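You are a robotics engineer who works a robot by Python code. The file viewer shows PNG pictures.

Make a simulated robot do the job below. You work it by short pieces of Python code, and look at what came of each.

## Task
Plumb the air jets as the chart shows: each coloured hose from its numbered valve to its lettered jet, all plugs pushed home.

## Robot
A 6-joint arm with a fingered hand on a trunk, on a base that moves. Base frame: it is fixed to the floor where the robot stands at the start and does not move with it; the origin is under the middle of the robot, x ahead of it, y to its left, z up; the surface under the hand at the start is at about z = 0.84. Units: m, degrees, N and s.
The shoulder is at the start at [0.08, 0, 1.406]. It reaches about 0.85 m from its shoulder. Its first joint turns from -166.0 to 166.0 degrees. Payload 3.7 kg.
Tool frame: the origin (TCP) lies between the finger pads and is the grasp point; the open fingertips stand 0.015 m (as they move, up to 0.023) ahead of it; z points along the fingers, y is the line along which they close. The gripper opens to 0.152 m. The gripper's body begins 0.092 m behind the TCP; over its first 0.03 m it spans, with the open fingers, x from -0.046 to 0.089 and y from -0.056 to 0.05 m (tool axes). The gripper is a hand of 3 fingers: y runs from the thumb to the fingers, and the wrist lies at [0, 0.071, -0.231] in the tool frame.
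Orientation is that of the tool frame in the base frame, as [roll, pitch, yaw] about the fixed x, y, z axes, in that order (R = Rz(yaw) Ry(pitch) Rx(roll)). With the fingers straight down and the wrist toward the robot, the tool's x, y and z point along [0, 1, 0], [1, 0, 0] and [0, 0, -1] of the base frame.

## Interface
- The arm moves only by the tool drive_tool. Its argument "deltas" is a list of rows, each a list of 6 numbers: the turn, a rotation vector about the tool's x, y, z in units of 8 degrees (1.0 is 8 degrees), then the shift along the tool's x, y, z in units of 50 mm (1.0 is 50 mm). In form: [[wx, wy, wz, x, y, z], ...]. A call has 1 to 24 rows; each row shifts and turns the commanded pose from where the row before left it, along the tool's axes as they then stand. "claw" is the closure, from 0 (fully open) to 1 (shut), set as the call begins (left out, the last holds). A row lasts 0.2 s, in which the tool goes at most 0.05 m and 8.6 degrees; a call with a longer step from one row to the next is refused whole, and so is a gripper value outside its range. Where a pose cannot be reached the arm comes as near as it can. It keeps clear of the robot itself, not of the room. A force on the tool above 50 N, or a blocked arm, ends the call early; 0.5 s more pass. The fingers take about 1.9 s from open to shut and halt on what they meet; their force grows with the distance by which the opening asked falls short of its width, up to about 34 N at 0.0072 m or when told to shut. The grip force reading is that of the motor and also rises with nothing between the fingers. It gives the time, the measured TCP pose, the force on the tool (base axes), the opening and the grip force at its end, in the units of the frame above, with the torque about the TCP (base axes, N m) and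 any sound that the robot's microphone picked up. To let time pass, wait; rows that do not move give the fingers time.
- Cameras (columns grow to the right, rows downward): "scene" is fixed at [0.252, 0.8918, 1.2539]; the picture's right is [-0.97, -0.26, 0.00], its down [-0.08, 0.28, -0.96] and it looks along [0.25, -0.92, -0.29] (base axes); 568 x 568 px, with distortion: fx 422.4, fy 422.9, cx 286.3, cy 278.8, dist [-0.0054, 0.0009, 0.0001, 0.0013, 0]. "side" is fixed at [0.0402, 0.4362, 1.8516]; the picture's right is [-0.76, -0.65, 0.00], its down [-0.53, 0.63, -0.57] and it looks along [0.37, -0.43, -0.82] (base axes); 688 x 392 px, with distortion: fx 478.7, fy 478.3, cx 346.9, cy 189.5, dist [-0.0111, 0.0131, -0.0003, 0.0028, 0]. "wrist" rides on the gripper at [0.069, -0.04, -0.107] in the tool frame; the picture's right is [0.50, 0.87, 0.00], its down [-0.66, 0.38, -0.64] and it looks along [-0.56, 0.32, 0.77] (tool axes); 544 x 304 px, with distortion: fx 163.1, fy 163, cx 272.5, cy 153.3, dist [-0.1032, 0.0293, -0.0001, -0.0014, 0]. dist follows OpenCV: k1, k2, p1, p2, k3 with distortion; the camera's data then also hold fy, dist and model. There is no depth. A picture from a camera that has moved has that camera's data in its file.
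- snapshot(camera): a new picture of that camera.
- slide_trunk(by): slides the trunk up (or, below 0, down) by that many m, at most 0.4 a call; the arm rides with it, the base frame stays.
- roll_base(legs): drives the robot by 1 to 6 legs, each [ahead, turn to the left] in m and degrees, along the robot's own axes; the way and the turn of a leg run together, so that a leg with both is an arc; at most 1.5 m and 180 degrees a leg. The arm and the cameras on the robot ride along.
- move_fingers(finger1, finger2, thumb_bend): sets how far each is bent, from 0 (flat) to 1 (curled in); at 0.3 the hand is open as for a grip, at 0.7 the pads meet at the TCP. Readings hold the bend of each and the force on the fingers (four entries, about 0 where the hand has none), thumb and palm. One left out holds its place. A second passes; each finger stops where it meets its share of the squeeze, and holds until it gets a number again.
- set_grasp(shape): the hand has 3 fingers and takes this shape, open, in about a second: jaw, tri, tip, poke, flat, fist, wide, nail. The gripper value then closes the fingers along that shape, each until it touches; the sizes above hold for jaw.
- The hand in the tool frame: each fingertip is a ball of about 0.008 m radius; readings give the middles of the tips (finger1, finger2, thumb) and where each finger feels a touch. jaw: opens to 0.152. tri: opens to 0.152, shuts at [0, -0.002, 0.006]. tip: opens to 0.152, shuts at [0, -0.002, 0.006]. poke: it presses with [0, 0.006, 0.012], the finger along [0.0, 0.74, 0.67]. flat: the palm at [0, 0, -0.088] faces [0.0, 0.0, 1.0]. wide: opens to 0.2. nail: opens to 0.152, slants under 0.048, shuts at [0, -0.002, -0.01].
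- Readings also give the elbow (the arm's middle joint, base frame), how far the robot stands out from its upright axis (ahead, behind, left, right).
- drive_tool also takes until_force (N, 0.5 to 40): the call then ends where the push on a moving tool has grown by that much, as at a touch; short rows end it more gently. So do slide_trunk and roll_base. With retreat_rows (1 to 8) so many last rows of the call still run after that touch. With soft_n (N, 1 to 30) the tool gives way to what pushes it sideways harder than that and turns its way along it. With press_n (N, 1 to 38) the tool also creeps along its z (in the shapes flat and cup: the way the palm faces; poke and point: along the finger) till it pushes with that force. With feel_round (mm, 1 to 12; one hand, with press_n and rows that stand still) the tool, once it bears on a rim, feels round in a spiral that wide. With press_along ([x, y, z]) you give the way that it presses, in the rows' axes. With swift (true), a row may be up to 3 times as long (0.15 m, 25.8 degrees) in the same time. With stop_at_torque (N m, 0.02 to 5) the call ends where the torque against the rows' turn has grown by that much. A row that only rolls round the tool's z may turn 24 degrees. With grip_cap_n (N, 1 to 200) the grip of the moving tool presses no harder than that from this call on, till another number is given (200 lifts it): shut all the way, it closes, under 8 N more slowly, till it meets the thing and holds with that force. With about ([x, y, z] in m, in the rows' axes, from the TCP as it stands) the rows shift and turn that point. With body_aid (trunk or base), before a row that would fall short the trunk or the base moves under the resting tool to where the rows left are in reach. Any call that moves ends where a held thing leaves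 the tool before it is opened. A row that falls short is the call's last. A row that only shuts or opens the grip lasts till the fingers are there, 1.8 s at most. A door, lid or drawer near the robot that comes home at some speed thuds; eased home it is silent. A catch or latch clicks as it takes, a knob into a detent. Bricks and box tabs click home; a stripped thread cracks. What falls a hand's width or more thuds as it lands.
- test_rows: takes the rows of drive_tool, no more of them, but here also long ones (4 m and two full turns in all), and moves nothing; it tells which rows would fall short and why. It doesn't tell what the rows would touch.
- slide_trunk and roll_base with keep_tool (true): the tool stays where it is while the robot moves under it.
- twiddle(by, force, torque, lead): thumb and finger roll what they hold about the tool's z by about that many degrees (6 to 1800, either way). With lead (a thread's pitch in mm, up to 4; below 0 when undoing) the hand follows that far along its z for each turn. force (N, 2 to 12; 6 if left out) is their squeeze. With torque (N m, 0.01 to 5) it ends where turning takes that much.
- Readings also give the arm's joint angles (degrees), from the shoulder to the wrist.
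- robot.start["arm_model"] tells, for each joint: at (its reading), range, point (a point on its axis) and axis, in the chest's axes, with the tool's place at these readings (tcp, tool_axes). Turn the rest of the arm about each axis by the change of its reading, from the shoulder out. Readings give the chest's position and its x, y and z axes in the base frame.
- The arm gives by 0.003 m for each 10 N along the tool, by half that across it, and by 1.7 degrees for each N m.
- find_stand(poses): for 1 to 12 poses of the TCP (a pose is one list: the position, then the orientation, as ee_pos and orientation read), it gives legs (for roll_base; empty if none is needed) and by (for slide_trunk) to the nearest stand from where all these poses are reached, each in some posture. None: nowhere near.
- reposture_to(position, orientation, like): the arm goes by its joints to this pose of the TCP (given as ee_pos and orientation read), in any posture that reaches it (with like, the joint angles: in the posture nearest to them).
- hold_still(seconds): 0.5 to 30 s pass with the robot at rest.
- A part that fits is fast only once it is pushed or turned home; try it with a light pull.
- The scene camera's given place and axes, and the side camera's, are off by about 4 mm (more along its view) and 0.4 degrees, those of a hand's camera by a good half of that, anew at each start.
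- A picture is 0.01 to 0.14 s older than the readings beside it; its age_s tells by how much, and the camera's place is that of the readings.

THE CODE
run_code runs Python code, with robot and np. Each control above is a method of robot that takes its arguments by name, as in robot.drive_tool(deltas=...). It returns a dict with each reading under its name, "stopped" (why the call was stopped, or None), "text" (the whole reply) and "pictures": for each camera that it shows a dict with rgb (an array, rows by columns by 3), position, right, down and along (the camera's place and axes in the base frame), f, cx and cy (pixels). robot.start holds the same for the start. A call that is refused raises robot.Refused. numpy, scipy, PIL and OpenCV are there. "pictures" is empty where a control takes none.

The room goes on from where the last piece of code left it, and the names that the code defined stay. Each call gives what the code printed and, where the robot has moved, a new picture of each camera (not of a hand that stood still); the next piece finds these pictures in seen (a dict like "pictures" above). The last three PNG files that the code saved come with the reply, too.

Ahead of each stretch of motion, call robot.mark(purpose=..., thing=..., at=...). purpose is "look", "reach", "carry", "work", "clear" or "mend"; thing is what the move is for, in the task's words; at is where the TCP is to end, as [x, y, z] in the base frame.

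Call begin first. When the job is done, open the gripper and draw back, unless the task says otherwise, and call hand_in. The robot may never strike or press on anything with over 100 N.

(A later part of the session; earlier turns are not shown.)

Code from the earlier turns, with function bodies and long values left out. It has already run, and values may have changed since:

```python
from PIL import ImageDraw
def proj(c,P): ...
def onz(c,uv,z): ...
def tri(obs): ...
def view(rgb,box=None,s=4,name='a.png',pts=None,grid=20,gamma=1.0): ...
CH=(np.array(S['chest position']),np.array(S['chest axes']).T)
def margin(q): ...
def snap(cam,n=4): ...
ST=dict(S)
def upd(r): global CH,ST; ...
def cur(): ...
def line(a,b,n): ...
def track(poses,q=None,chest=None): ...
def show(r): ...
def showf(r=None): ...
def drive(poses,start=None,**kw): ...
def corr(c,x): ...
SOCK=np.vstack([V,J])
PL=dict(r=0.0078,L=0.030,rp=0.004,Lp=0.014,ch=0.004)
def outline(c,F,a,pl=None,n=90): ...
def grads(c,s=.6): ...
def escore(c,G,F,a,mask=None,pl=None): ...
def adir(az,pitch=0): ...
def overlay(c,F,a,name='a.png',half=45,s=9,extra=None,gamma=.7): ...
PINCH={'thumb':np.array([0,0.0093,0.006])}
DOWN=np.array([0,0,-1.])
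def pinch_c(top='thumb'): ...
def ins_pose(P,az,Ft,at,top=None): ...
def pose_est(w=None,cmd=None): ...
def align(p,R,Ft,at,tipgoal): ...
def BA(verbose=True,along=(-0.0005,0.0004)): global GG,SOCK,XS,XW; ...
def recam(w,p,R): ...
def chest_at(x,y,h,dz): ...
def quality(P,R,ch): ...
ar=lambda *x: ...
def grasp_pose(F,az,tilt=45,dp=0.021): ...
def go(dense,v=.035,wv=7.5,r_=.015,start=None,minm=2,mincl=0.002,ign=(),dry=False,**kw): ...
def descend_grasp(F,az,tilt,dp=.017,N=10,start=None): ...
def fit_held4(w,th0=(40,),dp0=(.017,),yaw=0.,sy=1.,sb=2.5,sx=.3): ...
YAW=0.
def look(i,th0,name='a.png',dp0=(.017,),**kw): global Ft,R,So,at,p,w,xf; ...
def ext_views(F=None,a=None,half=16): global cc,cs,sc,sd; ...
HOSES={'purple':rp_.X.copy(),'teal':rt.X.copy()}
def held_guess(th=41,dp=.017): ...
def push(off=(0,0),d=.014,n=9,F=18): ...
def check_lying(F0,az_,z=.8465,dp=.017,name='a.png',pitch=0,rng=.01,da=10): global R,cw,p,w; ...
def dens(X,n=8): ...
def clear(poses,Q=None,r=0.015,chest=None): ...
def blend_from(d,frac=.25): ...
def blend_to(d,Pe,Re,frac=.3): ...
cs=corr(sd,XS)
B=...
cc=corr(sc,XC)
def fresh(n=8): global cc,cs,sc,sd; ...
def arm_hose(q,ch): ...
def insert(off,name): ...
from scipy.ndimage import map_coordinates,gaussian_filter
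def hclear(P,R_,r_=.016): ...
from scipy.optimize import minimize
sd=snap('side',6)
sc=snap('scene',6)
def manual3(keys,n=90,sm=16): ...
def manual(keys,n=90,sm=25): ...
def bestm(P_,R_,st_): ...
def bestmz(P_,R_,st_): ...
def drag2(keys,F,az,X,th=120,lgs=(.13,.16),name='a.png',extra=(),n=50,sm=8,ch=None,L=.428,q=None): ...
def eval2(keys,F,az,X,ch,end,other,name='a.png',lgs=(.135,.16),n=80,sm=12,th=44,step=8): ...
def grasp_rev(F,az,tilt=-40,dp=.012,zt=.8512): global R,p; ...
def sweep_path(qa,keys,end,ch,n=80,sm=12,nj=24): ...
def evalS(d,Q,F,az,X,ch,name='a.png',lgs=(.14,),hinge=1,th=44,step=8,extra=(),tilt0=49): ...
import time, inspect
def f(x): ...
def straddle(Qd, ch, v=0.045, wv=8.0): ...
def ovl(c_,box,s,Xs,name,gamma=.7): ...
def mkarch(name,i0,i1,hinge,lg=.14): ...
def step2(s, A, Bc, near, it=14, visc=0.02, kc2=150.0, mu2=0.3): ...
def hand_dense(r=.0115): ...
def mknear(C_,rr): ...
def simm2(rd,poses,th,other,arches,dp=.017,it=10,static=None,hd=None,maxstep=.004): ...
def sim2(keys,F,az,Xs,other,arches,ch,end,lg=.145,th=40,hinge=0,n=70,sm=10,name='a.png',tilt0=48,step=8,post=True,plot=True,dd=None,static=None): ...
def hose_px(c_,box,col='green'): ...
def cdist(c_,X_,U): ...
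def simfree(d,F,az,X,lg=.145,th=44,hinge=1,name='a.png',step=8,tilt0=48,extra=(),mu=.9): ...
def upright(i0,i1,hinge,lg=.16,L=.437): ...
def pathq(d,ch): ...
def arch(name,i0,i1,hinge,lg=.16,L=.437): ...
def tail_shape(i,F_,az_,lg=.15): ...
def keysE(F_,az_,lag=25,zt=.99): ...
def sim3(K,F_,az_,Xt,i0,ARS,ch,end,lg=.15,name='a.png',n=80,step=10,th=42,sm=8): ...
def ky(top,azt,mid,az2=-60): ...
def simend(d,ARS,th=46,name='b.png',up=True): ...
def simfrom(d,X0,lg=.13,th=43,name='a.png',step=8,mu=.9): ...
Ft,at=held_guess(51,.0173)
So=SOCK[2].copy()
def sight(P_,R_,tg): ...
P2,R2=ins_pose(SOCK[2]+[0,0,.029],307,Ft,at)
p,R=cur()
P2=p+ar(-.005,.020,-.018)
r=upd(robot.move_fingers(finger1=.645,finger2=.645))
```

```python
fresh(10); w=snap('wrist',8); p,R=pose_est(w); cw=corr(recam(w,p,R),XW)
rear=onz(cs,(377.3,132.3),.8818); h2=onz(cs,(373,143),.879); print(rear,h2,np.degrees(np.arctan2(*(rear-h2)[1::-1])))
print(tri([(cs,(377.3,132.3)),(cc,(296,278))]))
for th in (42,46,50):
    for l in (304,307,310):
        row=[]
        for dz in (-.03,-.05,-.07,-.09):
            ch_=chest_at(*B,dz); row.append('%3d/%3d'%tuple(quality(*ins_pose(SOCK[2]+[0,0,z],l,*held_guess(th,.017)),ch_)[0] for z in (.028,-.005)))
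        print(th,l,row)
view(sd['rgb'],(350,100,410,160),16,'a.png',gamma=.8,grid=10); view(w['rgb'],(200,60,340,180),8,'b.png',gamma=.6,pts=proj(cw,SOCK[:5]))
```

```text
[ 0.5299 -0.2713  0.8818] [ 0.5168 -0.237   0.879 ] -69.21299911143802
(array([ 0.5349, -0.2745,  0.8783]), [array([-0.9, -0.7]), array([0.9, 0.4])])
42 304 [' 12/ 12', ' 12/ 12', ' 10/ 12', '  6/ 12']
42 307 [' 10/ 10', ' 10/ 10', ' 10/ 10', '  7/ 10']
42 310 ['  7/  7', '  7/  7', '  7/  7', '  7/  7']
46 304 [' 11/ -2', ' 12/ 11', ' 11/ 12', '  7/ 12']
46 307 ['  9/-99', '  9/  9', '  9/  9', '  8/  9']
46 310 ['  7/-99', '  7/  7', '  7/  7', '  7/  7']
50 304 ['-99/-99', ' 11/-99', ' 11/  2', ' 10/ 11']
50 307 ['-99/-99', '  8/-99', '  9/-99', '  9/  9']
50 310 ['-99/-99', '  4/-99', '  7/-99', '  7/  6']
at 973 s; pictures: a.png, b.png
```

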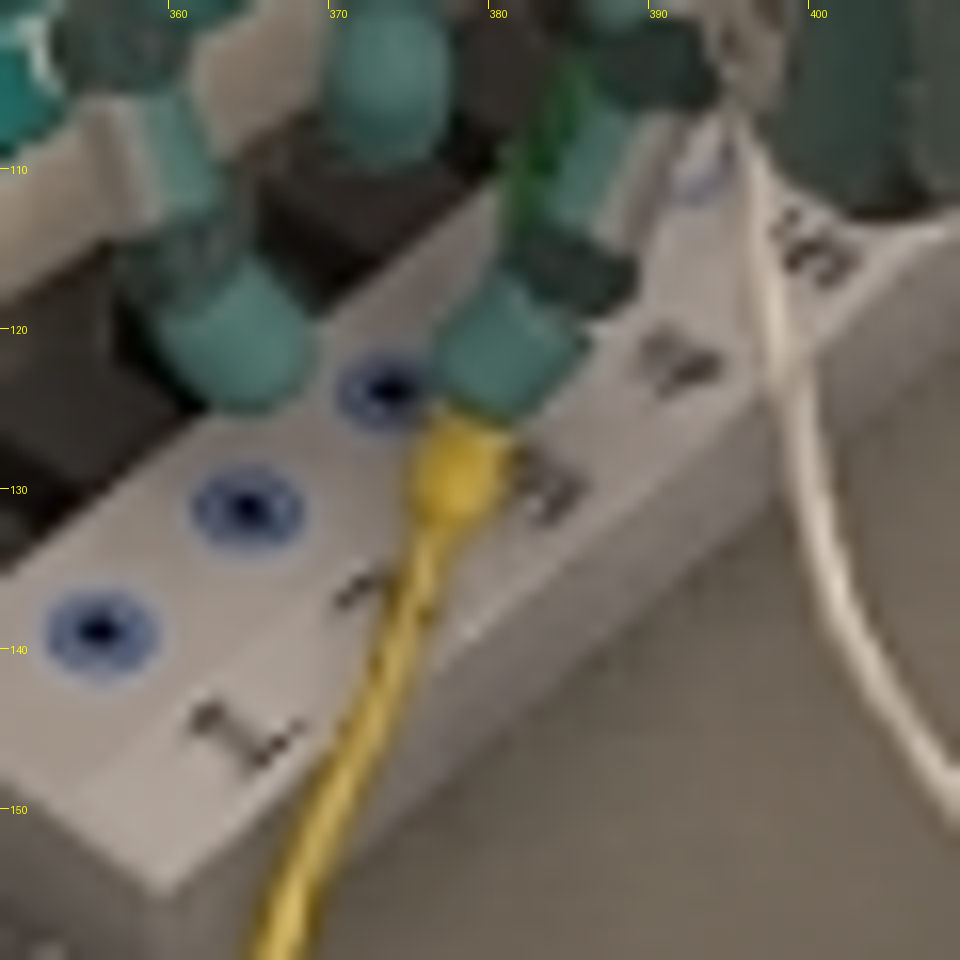

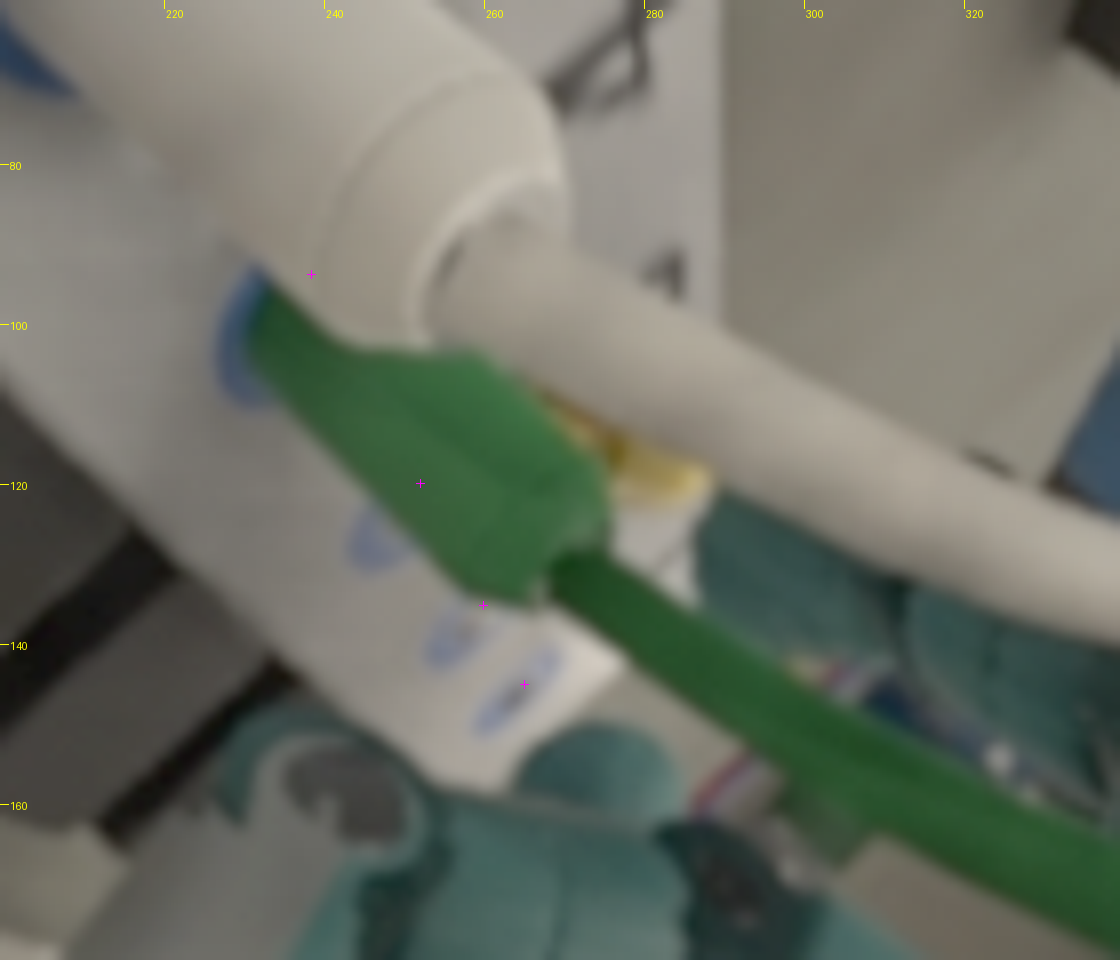

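```python
azb=-69.; Fb=ar(.533,-.273,.8818)+adir(azb)*.029; pg=Fb-adir(azb)*.016
endY=ins_pose(SOCK[2]+[0,0,.028],307,*held_guess(45,.017)); py=endY[0]+endY[1]@PINCH['thumb']
hY=onz(cs,(288,263.5),.8465); tY=onz(cs,(271,260),.8465); print(hY,tY)
XY2=np.array([ar(.517,-.237,.879),onz(cs,(360,173),.86),onz(cs,(340,210),.844),onz(cs,(315,237),.843),hY,tY])
def kb(zt,xb):
    return [(pg,azb,49),(pg+[.004,.004,.025],azb+2,48),(ar(.565,-.272,zt-.012),-62,34),(ar(xb,-.272,zt),-57,10),(ar(xb-.008,-.283,zt),-54,-15),(ar(.569,-.292,(zt+py[2])/2),-53,-35),(py,-53,-45)]
for zt,xb in ((.935,.595),(.96,.595),(.99,.6)):
    d=blend_to(manual(kb(zt,xb),n=60,sm=6),*endY,.1); Q=track(d[::-1])[::-1]
    print(zt,'margins',np.round([margin(x) for x in Q[::5]]),clear(d[6:],Q[6:],.014,CH),'arm',[arm_hose(q_,CH) for q_ in Q[::10]]); print('   hoses',[hclear(*x,.014)[:2] for x in d[::6]])
    o=simfree(d,Fb,azb,XY2,lg=.13,name=None,step=6)
```

```text
[0.4568 0.1464 0.8465] [0.4926 0.1654 0.8465]
0.935 margins [42. 36. 31. 28. 28. 24. 20. 17. 13.  9.  8.  8.] {'table': (0.0577, 0, 0), 'valve': (0.0223, 0, 0), 'chart': (0.0444, 53, 12), 'plugs': (0.0129, 53, 0)} arm [0.121, 0.116, 0.094, 0.063, 0.026, 0.002]
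   hoses [(0.005, 37), (0.028, 37), (0.008, 37), (-0.011, 37), (0.006, 37), (0.027, 37), (0.019, 10), (0.007, 9), (-0.006, 9), (-0.006, 9)]
0.13 kap [1, 6, 9, 12, 15, 17, 19, 20, 21, 21, 21] side [2, 0, -1, -2, -3, -3, -4, -5, -6, -8, -9] tail [0.477 0.098 0.847] az 102 plug az 101 red gap 0.061
0.96 margins [42. 36. 29. 25. 24. 22. 18. 14.  9.  6.  5.  6.] {'valve': (0.0249, 0, 0), 'chart': (0.0444, 53, 12), 'plugs': (0.0129, 53, 0)} arm [0.121, 0.118, 0.101, 0.063, 0.026, 0.002]
   hoses [(0.005, 37), (0.026, 37), (0.001, 37), (0.001, 37), (0.019, 37), (0.033, 9), (0.021, 9), (0.009, 7), (-0.003, 7), (-0.008, 7)]
0.13 kap [1, 6, 9, 12, 15, 17, 19, 20, 21, 22, 21] side [2, 0, -1, -2, -3, -3, -4, -5, -6, -8, -9] tail [0.477 0.098 0.847] az 102 plug az 101 red gap 0.061
0.99 margins [42. 35. 28. 23. 20. 21. 16. 10.  5.  2.  2.  5.] {'valve': (0.0291, 0, 0), 'chart': (0.0444, 53, 12), 'plugs': (0.0129, 53, 0)} arm [0.121, 0.12, 0.111, 0.063, 0.024, 0.002]
   hoses [(0.005, 37), (0.022, 37), (-0.0, 37), (0.016, 37), (0.038, 3), (0.034, 7), (0.026, 7), (0.017, 7), (-0.002, 7), (-0.007, 7)]
0.13 kap [1, 6, 9, 12, 15, 17, 19, 21, 22, 22, 21] side [2, 0, -1, -2, -2, -3, -3, -4, -6, -8, -9] tail [0.478 0.097 0.847] az 102 plug az 101 red gap 0.061
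at 973 s; pictures: none, as the robot has not moved
```

```python
dB=blend_to(manual(kb(.975,.598),n=60,sm=6),*endY,.1)
p,R=cur(); Ph,Rh=grasp_pose(Fb,azb,49,.017); Ph=Ph+[0,0,.028]
robot.mark(purpose='mend',thing='regrasp the yellow plug on the valve block',at=[float(v) for v in Ph])
r=drive(line((p,R),(p+[.003,-.004,.012],R),1)+line((p+[.003,-.004,.012],R),endY,1)+[endY])
wc=snap('wrist',8); pc_,Rc_=pose_est(wc); cwc=corr(recam(wc,pc_,Rc_),XW); sdc=snap('side',4)
view(wc['rgb'],(200,40,340,180),8,'b.png',gamma=.6,pts=proj(cwc,SOCK[:5]))
back=blend_to(blend_from(dB[::-1][:-5],.15),Ph,Rh,.2)
r=go(back,.03,7.5,ign=('plugs',))
if r is not None:
    Fn,azn=check_lying(Fb,azb,z=.8818,rng=.008,da=10)
```

```text
t 974.0 stop None pos [0.5672, -0.3075, 0.9177] rpy [135.3, -0.2, -143.2] F [0.7, -0.2, 0.7] w 0.0373 ff 0.0 q [15.7, 47.1, 0.0, 53.3, 1.3, -104.9, -161.7] chest [0.12, -0.0587, 1.3249]
rows 14 margin 3.5 step 13.8 q3min 61 {'valve': (0.0259, 13, 0), 'chart': (0.0537, 0, 12), 'plugs': (0.0196, 0, 0)} qend [ -21.   -6.  111.  -84.  -72. -107.]
t 977.4 stop None pos [0.5383, -0.2823, 0.9196] rpy [-131.0, 0.1, -158.7] F [0.0, 0.2, -0.1] w 0.0371 ff 0.0 q [-21.7, -5.7, 0.0, 111.0, -83.9, -71.8, -106.3] chest [0.1198, -0.0587, 1.3248]
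plug [ 0.5467 -0.2977  0.8818] az -63.7 score 0.52 | hand az -68.9; tips behind front 19.5, side -1.0, above axis 26.5 mm
at 977 s; pictures: scene, wrist, side, b.png, a.png
```

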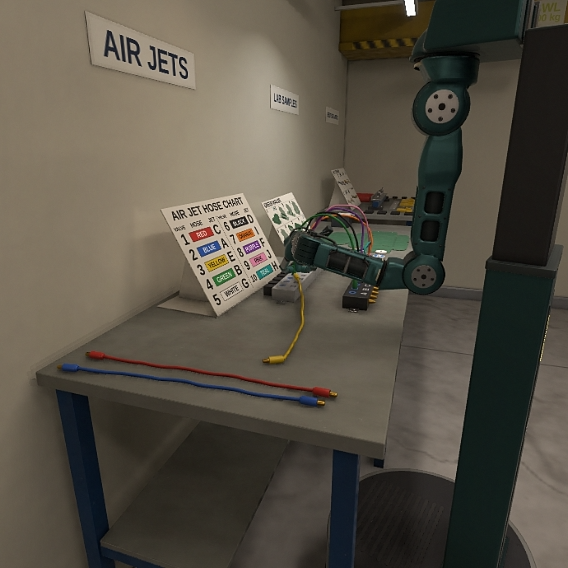

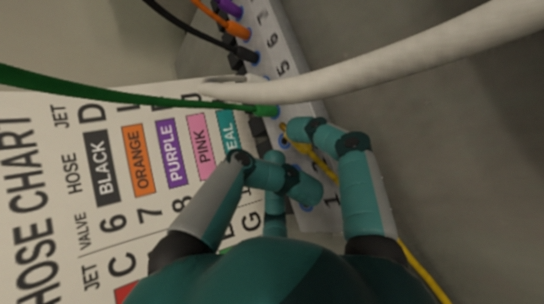

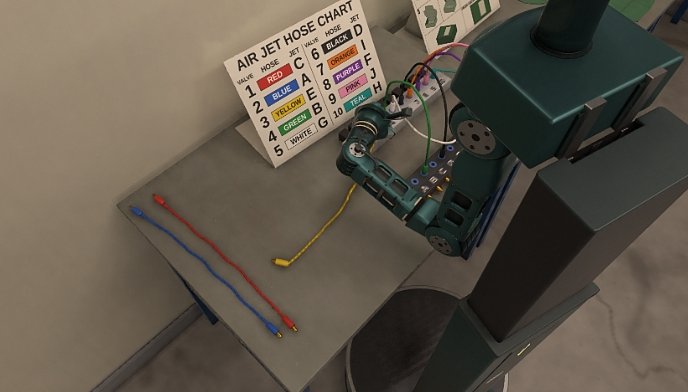

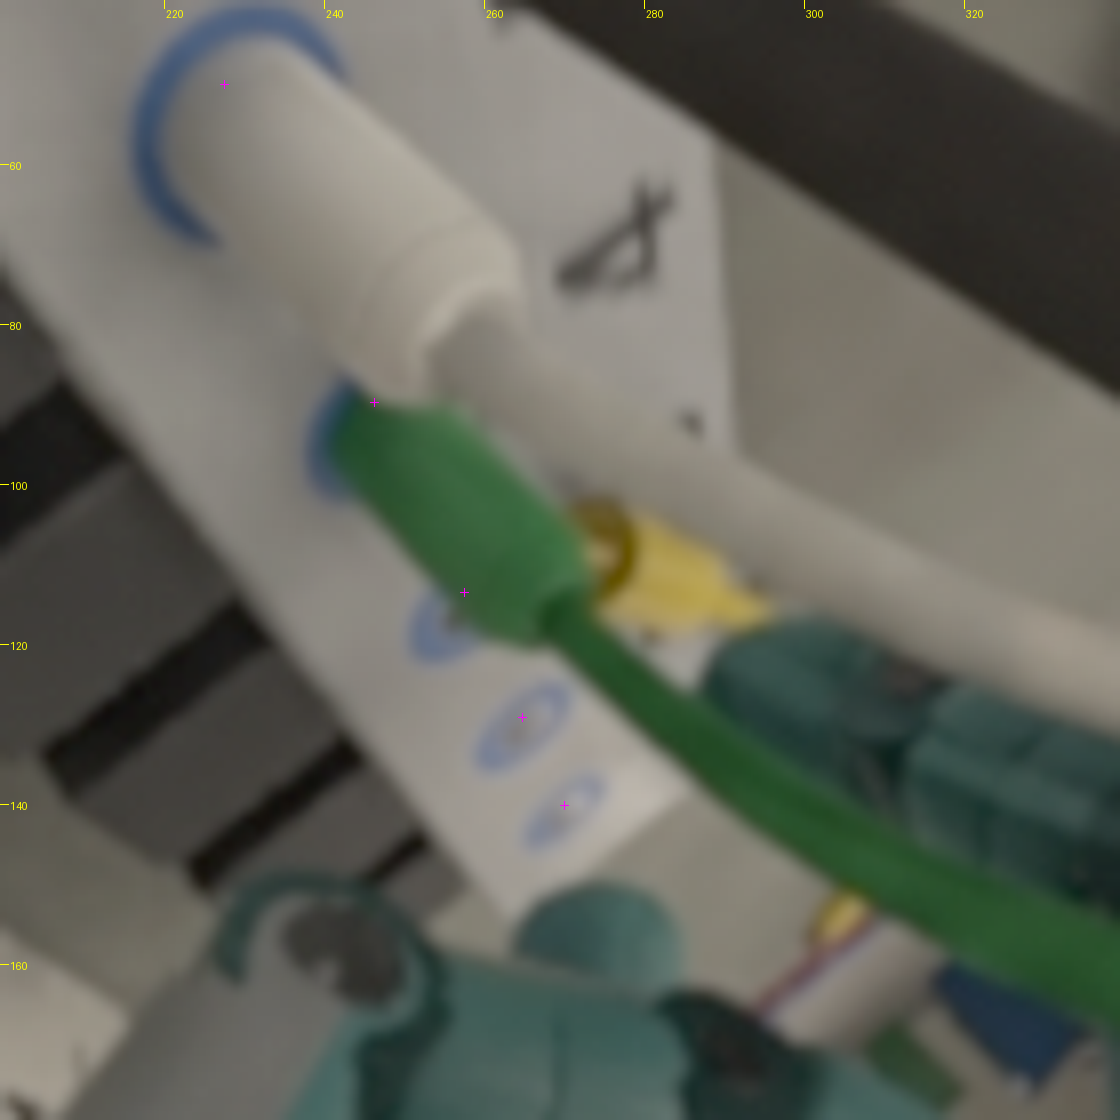

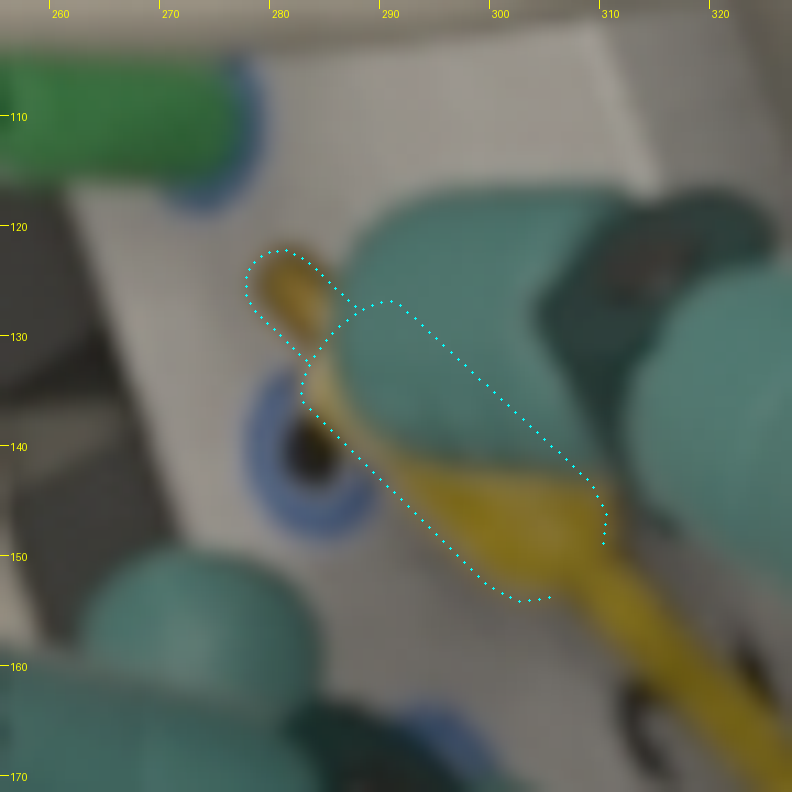

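```python
def row_fit(cw,idx,plugs=(),name=None,rr=.0095,x0s=((0,0,0),(0,2.5,0)),ctr=None):
    im=cw['rgb'].astype(float); bl=gaussian_filter(np.clip((im[...,2]-im[...,0])/(im.sum(2)/3+8)*(im[...,2]>im[...,1]*1.03)+.1,0,.35),.5)
    an=np.array([adir(a) for a in range(0,360,6)]); G=grads(cw)
    def sc_(x):
        t=0
        for i in idx:
            S_=SOCK[i]+np.array(x)/1e3; u1=proj(cw,S_+an*(rr-.001)); u2=proj(cw,S_+an*(rr+.001))
            t+=(map_coordinates(bl,[u1[:,1],u1[:,0]],order=1)-map_coordinates(bl,[u2[:,1],u2[:,0]],order=1)).sum()
        for i in plugs: t+=8*escore(cw,G,SOCK[i]+np.array(x)/1e3,DOWN)
        return -t+.1*x[2]**2
    o=min([minimize(sc_,x0,method='Nelder-Mead',options=dict(xatol=.03,fatol=1e-3,initial_simplex=np.array(x0)+np.vstack([np.zeros(3),np.eye(3)]))) for x0 in x0s],key=lambda o:o.fun); dl=o.x/1e3
    if name:
        u=proj(cw,SOCK[idx[len(idx)//2] if ctr is None else ctr]+dl)[0]; box=(int(u[0]-55),int(u[1]-80),int(u[0]+55),int(u[1]+45)); s=8; im=view(cw['rgb'],box,s,None,grid=10,gamma=.55); dr=ImageDraw.Draw(im)
        for u in np.vstack([proj(cw,SOCK[i]+dl+an[::2]*rr) for i in idx]+[outline(cw,SOCK[i]+dl,DOWN)[0][::2] for i in plugs]):
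            X=(u[0]+.5-box[0])*s;Y=(u[1]+.5-box[1])*s; dr.ellipse([X-1.2,Y-1.2,X+1.2,Y+1.2],fill=(255,255,0))
        im.save(name)
    return dl,-o.fun
t0=time.time()
for idx,pl in (((0,1,2,3,4),(3,4)),((0,1,2,3,4),()),((2,3,4),(3,4)),((2,3),(3,))):
    dl,s_=row_fit(cwc,idx,pl,'b.png' if len(idx)==5 and pl else None); print(idx,pl,np.round(dl*1000,1),round(s_,1))
print(time.time()-t0)
dl,s_=row_fit(cw,(1,2,3,4,5),(3,),'c.png'); print('from here',np.round(dl*1000,1),s_)
P_,R_=grasp_pose(Fn,-65,49,.016); print(clear([(P_,R_)],track([(P_,R_)]),.016,CH),hclear(P_,R_))
```

```text
(0, 1, 2, 3, 4) (3, 4) [ 0.4  4.2 -0.6] 30.5
(0, 1, 2, 3, 4) () [ 0.4  4.3 -0.7] 24.2
(2, 3, 4) (3, 4) [ 0.4  3.9 -0.2] 23.7
(2, 3) (3,) [ 0.5  4.3 -0.6] 11.9
0.7630643844604492
from here [ 2.4  0.9 -0.7] 28.088416363548582
{'table': (0.0329, 0, 0), 'valve': (-0.0024, 0, 0), 'plugs': (0.0352, 0, 0)} (0.003, 37, {'valve': -0.002})
at 977 s; pictures: b.png, c.png
```

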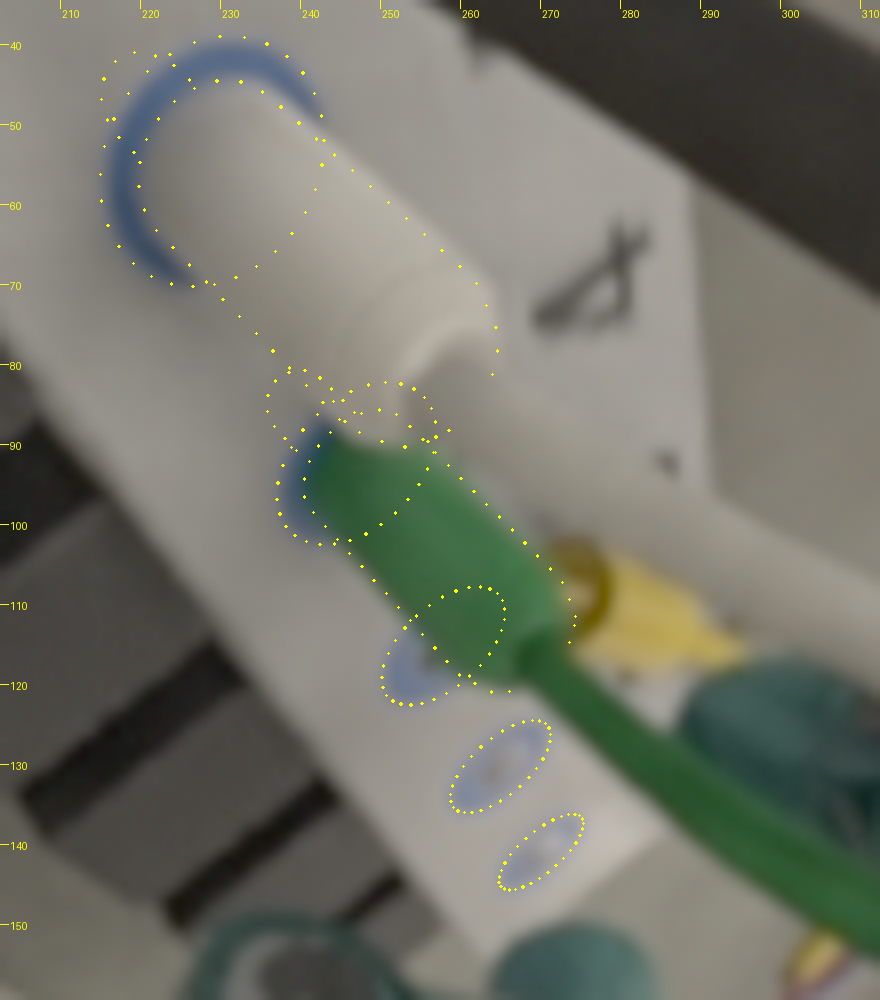

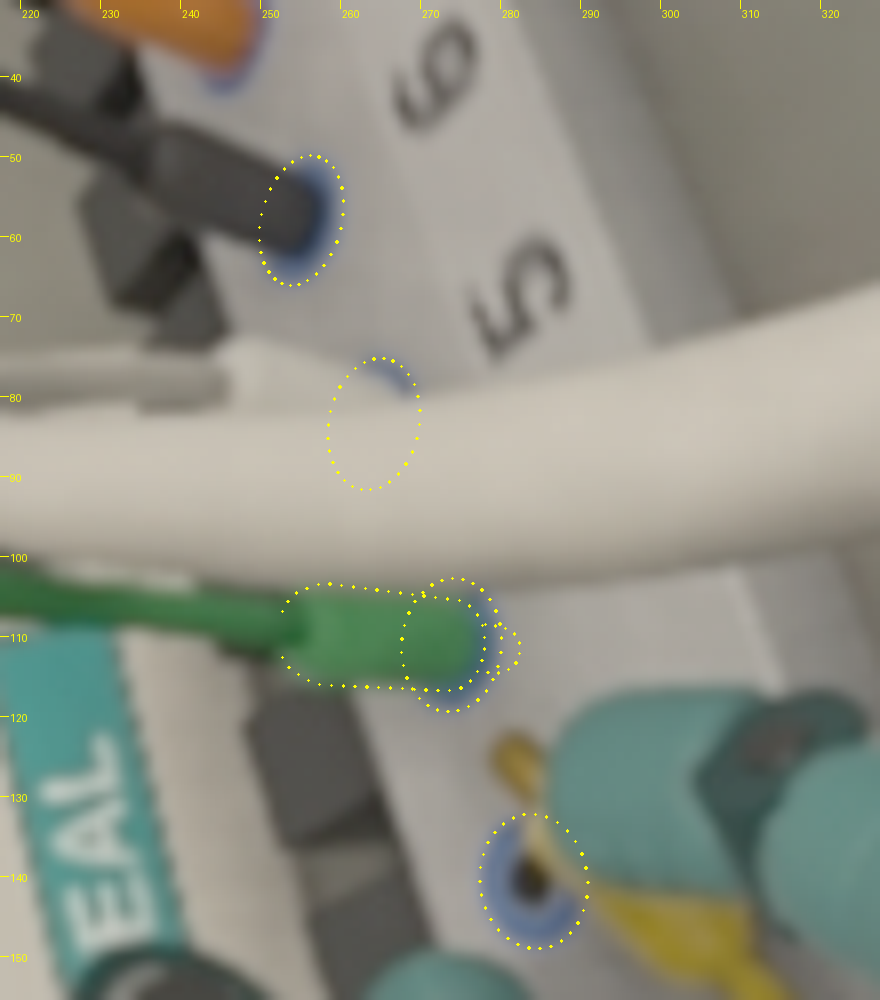

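```python
Fn,azn=check_lying(Fn,azn,z=.8812,rng=.003,da=4)
azh=(azn-66)/2
r=descend_grasp(Fn-adir(azn)*.016+adir(azh)*.016,azh,50,dp=.016,N=9,start=(p,R))
F2,az2=check_lying(Fn,azn,z=.8812,name='b.png',rng=.002,da=3); pc=p+R@pinch_c(); dp_=(F2-pc)@adir(az2); side=(pc-F2)@np.cross([0,0,1],adir(az2))
if .0125<dp_<.0205 and abs(side)<.0035:
    r=upd(robot.move_fingers(finger1=1,finger2=1)); showf()
    w=snap('wrist',6); Ft,at,xf,s_,c=fit_held4(w,th0=(39,),dp0=(dp_,)); print(np.round(xf,1),round(s_,2)); overlay(c,Ft,at,'a.png',half=36,s=12,gamma=.55); p,R=pose_est(w)
```

```text
plug [ 0.5471 -0.2979  0.8812] az -63.8 score 0.52 | hand az -68.9; tips behind front 19.9, side -1.3, above axis 27.1 mm
rows 2 margin 37.0 step 5.2 q3min 107 {'table': (0.0365, 1, 1), 'valve': (0.0012, 1, 1), 'plugs': (0.0344, 1, 0)} qend [ -20.   -8.  107.  -86.  -66. -100.]
t 978.8 stop None pos [0.5391, -0.2823, 0.8971] rpy [-130.3, 0.0, -155.1] F [-0.4, -0.4, -0.3] w 0.0371 ff 0.4 q [-20.5, -8.1, 0.0, 107.7, -85.5, -66.4, -100.5] chest [0.1197, -0.0587, 1.3248]
t 979.9 stop None pos [0.5371, -0.2815, 0.8962] rpy [-129.6, 0.3, -155.1] F [-0.4, 2.0, 11.5] w 0.0384 ff 6.0 q [-20.8, -8.1, 0.0, 107.0, -86.5, -66.7, -99.3] chest [0.1178, -0.0579, 1.3254]
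bend [0.65, 0.64, 1.0] forces [6.3, 4.5, 0.0, 0.0, 0.1, 0.0] tips [[0.0151, 0.0095, 0.0071], [-0.016, 0.0098, 0.0068], [0.0001, 0.0302, -0.0401]] {'touch': [[0.0166, 0.015, 0.0127], [-0.0186, 0.0158, 0.0128], None]}
plug [ 0.5463 -0.2973  0.8812] az -64.1 score 0.66 | hand az -65.5; tips behind front 18.4, side -0.9, above axis 3.3 mm
bend [0.67, 0.67, 1.0] forces [15.9, 15.1, 0.1, 0.0, 0.1, 0.1] tips [[0.0125, 0.007, 0.0057], [-0.0118, 0.0073, 0.0064], [0.0001, 0.0302, -0.0401]] {'touch': [[0.0078, 0.0097, 0.007], [-0.0083, 0.0089, 0.0067], None]}
[36.8 15.7  0.  -0.8 -0.1] 0.61
at 981 s; pictures: scene, wrist, side, b.png, a.png
```

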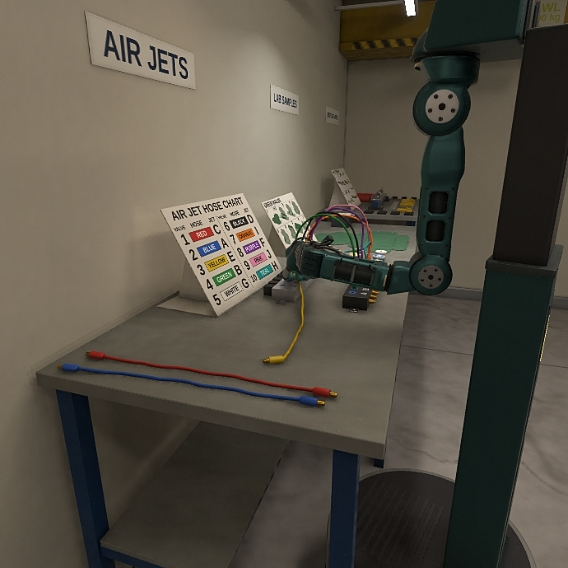

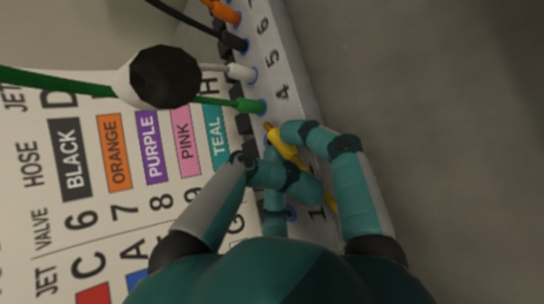

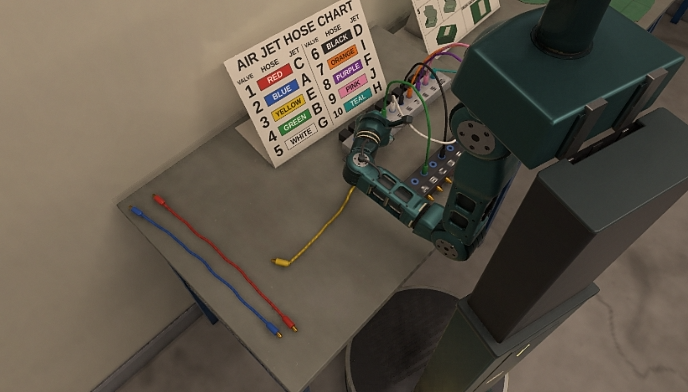

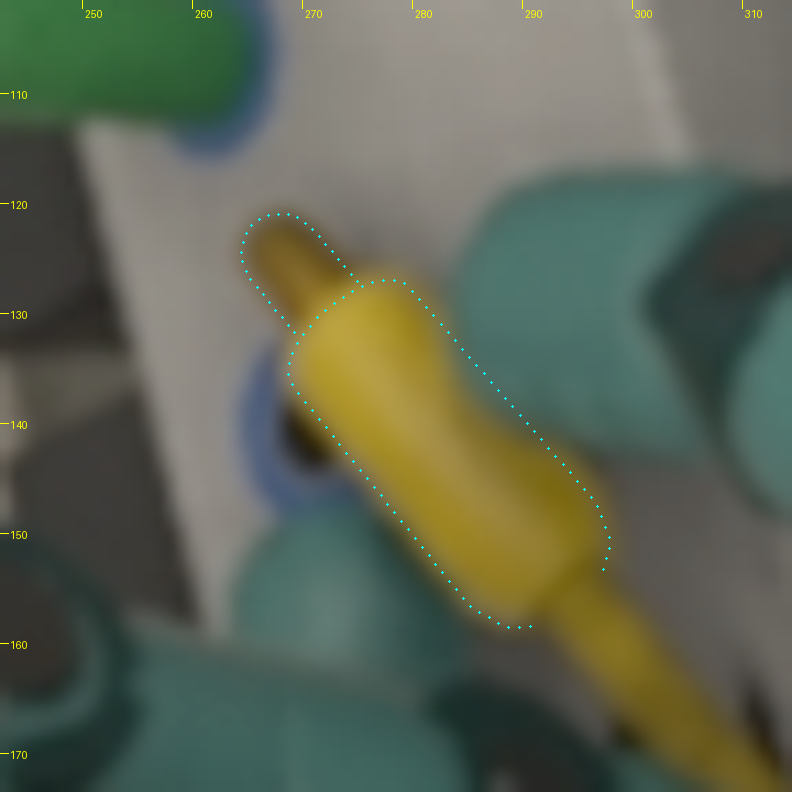

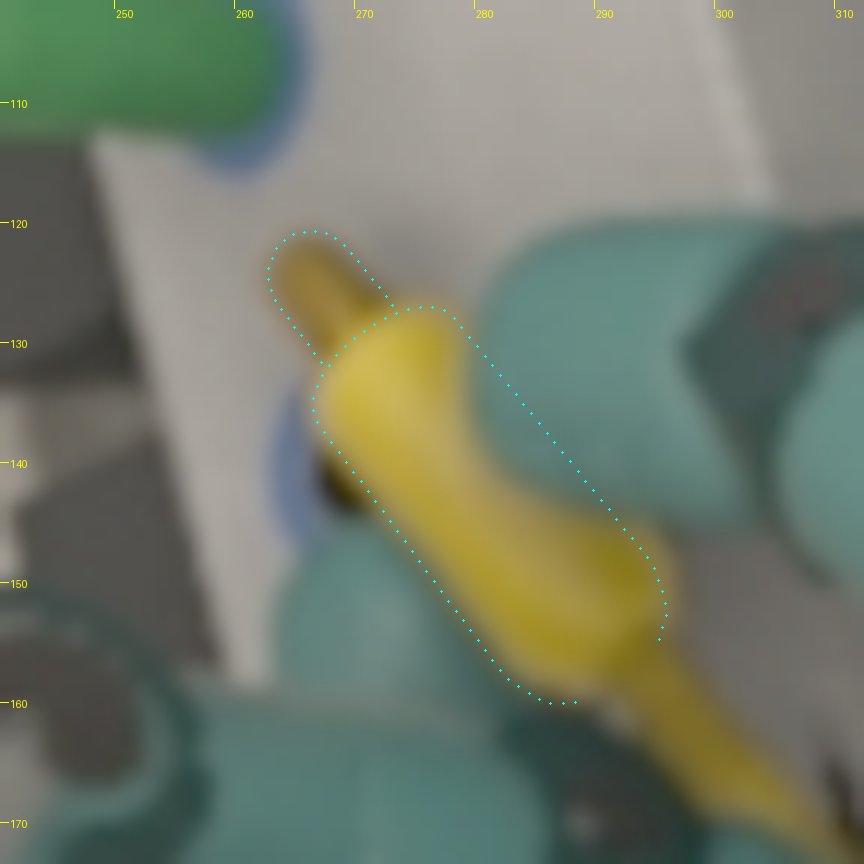

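```python
def look2(i,th0,dp0,idx,pl,dl0,name='a.png',n=3):
    global w,Ft,at,p,R,So,xf,cw
    w=snap('wrist',n); Ft,at,xf,s_,c=fit_held4(w,th0=th0,dp0=dp0,yaw=YAW); p,R=pose_est(w); cw=corr(recam(w,p,R),XW)
    dl,s2=row_fit(cw,idx,pl,x0s=(tuple(dl0*1000),)); So=SOCK[i]+dl; tip=p+R@(Ft+at*PL['Lp'])
    print('t',ST['time_s'],'fit',np.round(xf,1),round(s_,2),'row',np.round(dl*1000,1),round(s2,1),'| tip-socket mm',np.round((tip-So)*1000,1),'axis deg',np.round(np.degrees((R@at)[:2]),1))
    return c,s_,dl,tip-So
dl0=ar(.0004,.004,-.0005); pg=p+R@PINCH['thumb']; azb=-65.5
endY=ins_pose(SOCK[2]+dl0+[0,0,.028],307,*held_guess(43,.0158)); py=endY[0]+endY[1]@PINCH['thumb']
K=[(pg,azb,50),(pg+[.002,.003,.028],azb+1,49),(ar(.565,-.272,.955),-62,35),(ar(.59,-.272,.968),-58,10),(ar(.585,-.281,.968),-55,-15),(ar(.568,-.289,.942),-53,-34),(py,-53,-43)]
dB=blend_to(blend_from(manual(K,n=60,sm=6),.15),*endY,.1)
robot.mark(purpose='carry',thing='yellow hose to valve 3',at=[float(v) for v in endY[0]])
r=go(dB,.025,7,ign=('valve',)); showf()
if r is not None and r['stopped'] is None:
    c,s_,dl,e=look2(2,(42,48),(.0158,),(2,3,4),(3,4),dl0); c1,F1,a1=c,Ft,at
    if 35<xf[0]<55 and xf[2]>-4.5 and s_>.42 and np.linalg.norm(dl-dl0)<.004:
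        P2,R2=align(p,R,Ft,at,So+[0,0,.0035]); r=drive(line((p,R),(P2,R2),3)+[(P2,R2)],start=(p,R),until_force=3)
        c,s_,dl,e=look2(2,(xf[0],),(xf[1]/1000,),(2,3,4),(3,4),dl)
        if np.linalg.norm(e[:2])<.003 and s_>.4 and abs(np.degrees((R@at)[:2])).max()<6:
            c2,F2_,a2,cw2,So2=c,Ft,at,cw,So; r=insert(tuple(e[:2]),'push the yellow plug home in valve 3')
            overlay(c2,F2_,a2,'b.png',half=36,s=12,gamma=.55,extra=proj(cw2,So2))
        else: overlay(c,Ft,at,'b.png',half=36,s=12,gamma=.55,extra=proj(cw,So))
    overlay(c1,F1,a1,'c.png',half=36,s=12,gamma=.55)
```

```text
rows 16 margin 4.0 step 13.3 q3min 59 {'table': (0.0469, 0, 1), 'valve': (0.0116, 0, 1), 'chart': (0.0498, 15, 12), 'plugs': (0.0188, 15, 0)} qend [  15.   44.   59.    1. -107. -161.]
t 984.5 stop None pos [0.5659, -0.3013, 0.9143] rpy [136.5, -0.2, -142.8] F [0.3, 0.0, -0.3] w 0.0377 ff 10.5 q [15.1, 45.1, 0.0, 57.1, 1.0, -105.6, -161.4] chest [0.1195, -0.0587, 1.3253]
bend [0.67, 0.67, 1.0] forces [10.5, 10.3, 0.0, 0.0, 0.0, 0.0] tips [[0.0126, 0.0065, 0.0054], [-0.0117, 0.0072, 0.005], [0.0005, 0.0311, -0.0408]] {'touch': [[0.0061, 0.008, 0.0057], [-0.0071, 0.0079, 0.0072], None]}
t 984.5 fit [43.3 16.2 -1.3 -0.6 -0.1] 0.54 row [ 0.7  4.1 -0.8] 23.8 | tip-socket mm [ 1.1 -3.8 10.2] axis deg [0.2 0.3]
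t 986.0 stop None pos [0.5641, -0.2985, 0.908] rpy [136.7, -0.4, -143.0] F [0.7, 0.0, 1.0] w 0.0377 ff 10.9 q [14.8, 44.2, 0.0, 57.6, 0.7, -104.9, -161.2] chest [0.1196, -0.0587, 1.3253]
t 986.0 fit [42.2 15.3 -1.1 -0.8 -0.1] 0.46 row [ 0.8  3.7 -0.4] 22.5 | tip-socket mm [-0.2 -0.5  4.1] axis deg [-0.3  1.1]
t 988.0 stop stopped in row 7: the force on the tool changed by as much as was asked; the commanded pose now lies on the row's line, as far along as the tool got F [0.0, -1.5, 0.5] T [-0.06, 0.03, 0.01] ff [10.8, 9.7, 0.0] heard None | front gap [-0.3  1.1 11.7] touch [ 0.5  1.4 27.2] tipsx [ 12.6 -11.7]
t 989.7 stop stopped in row 6: the force on the tool changed by as much as was asked; the commanded pose now lies on the row's line, as far along as the tool got F [-0.3, -1.0, 2.8] T [-0.01, 0.07, 0.03] ff [11.4, 10.1, 0.0] heard None | front gap [0.8 0.2 9.4] touch [ 1.3  0.3 24.1] tipsx [ 12.6 -11.7]
t 990.7 stop None F [-0.5, 0.6, 3.4] T [-0.01, 0.08, 0.0] ff [15.5, 14.7, 0.0] heard None | front gap [1.  0.4 9.3] touch [ 1.8 -0.1 24.6] tipsx [ 11.  -11.7]
t 992.7 stop None F [-2.1, -2.3, 12.0] T [0.01, 0.12, 0.02] ff [16.8, 13.7, 0.0] heard None | front gap [ 1.6 -0.7  1.3] touch [ 1.5 -2.2 16.9] tipsx [ 11.8 -10.7]
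bend [0.68, 0.69, 1.0] forces [16.8, 13.7, 0.0, 0.0, 0.0, 0.0] tips [[0.0118, 0.0064, 0.0042], [-0.0107, 0.0071, 0.0041], [0.0, 0.0294, -0.0391]] {'touch': [[0.0077, 0.007, 0.0056], [-0.0057, 0.0075, 0.0046], None]}
at 993 s; pictures: scene, wrist, side, a.png, b.png, c.png
```

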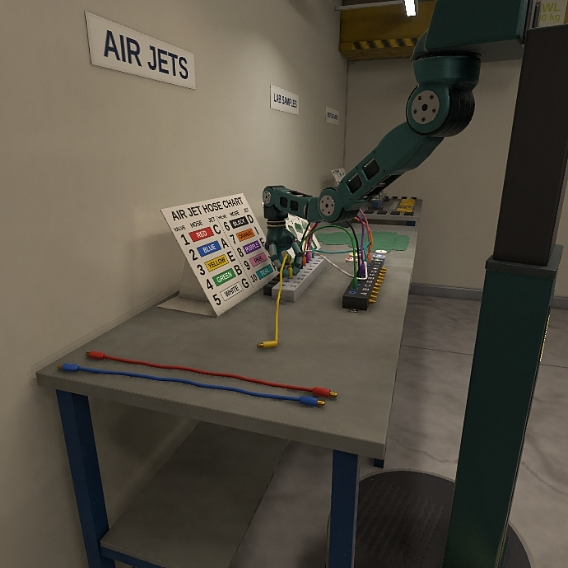

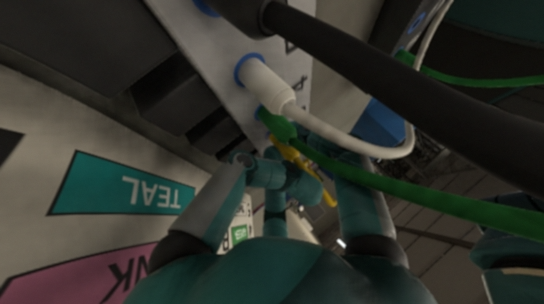

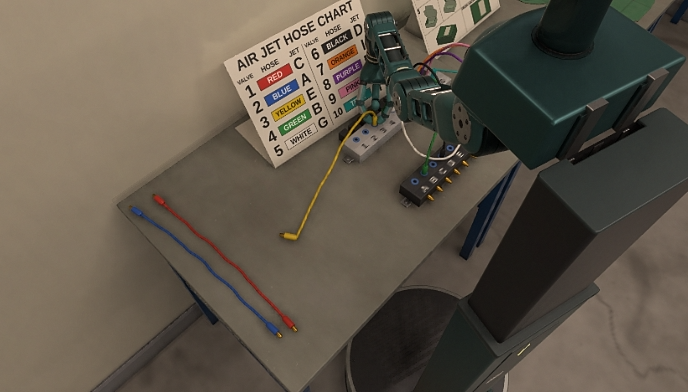

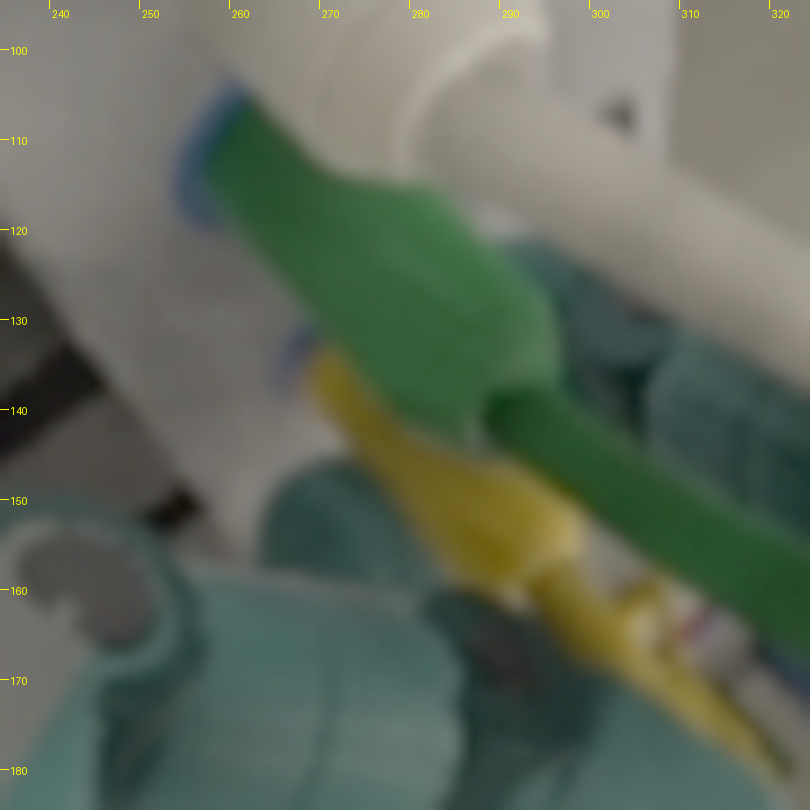

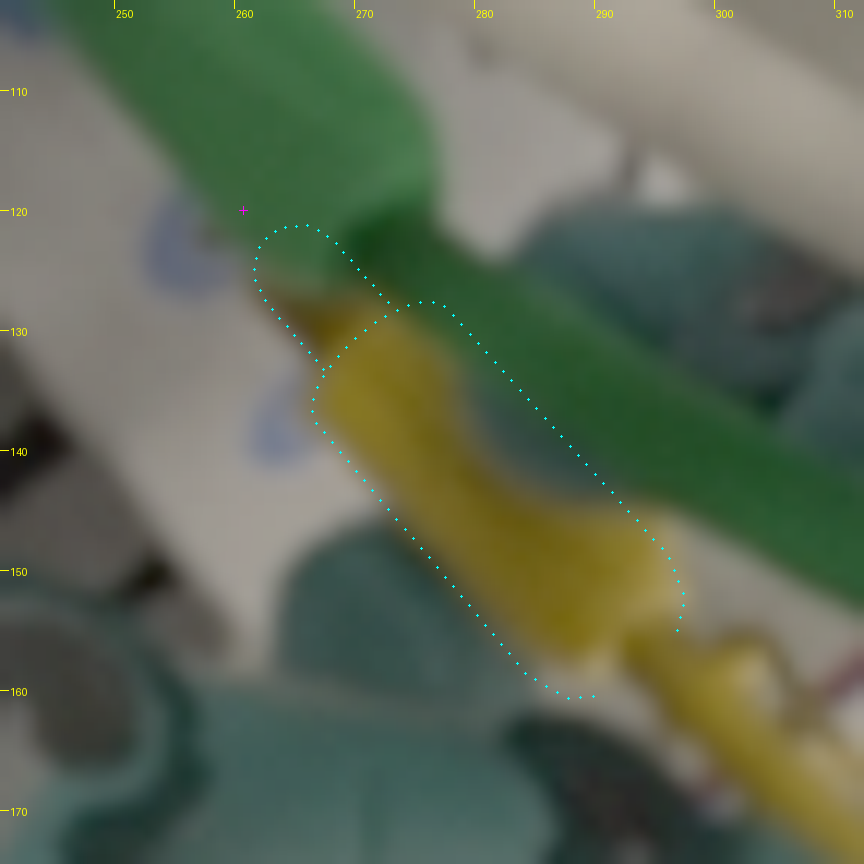

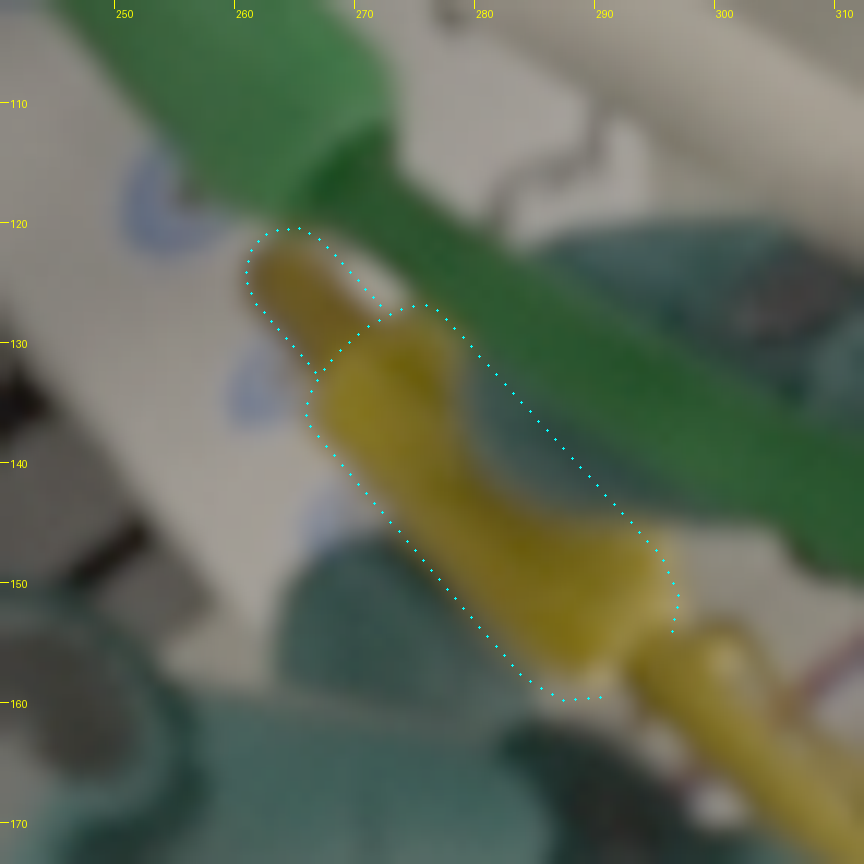

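```python
F=np.array(ST['force']); off=np.clip(-F[:2]*.0003,-.001,.001)
r=push(off,.007,4,14); showf()
w_=snap('wrist',6); view(w_['rgb'],(235,95,325,185),s=9,name='a.png',grid=10,gamma=.55)
```

```text
t 994.1 stop None F [0.5, -0.7, 17.4] T [0.05, 0.11, 0.01] ff [15.9, 15.9, 0.1] heard snap | front gap [ 1.4 -2.  -4.9] touch [ 2.7 -3.1 10.8] tipsx [ 11.4 -11.3]
bend [0.69, 0.69, 1.0] forces [15.9, 15.9, 0.1, 0.1, 0.0, 0.0] tips [[0.0114, 0.007, 0.0033], [-0.0113, 0.0063, 0.0041], [0.0005, 0.0288, -0.0405]] {'touch': [[0.0061, 0.0068, 0.0042], [-0.007, 0.0069, 0.005], None], 'heard': 'snap'}
at 994 s; pictures: scene, wrist, side, a.png
```

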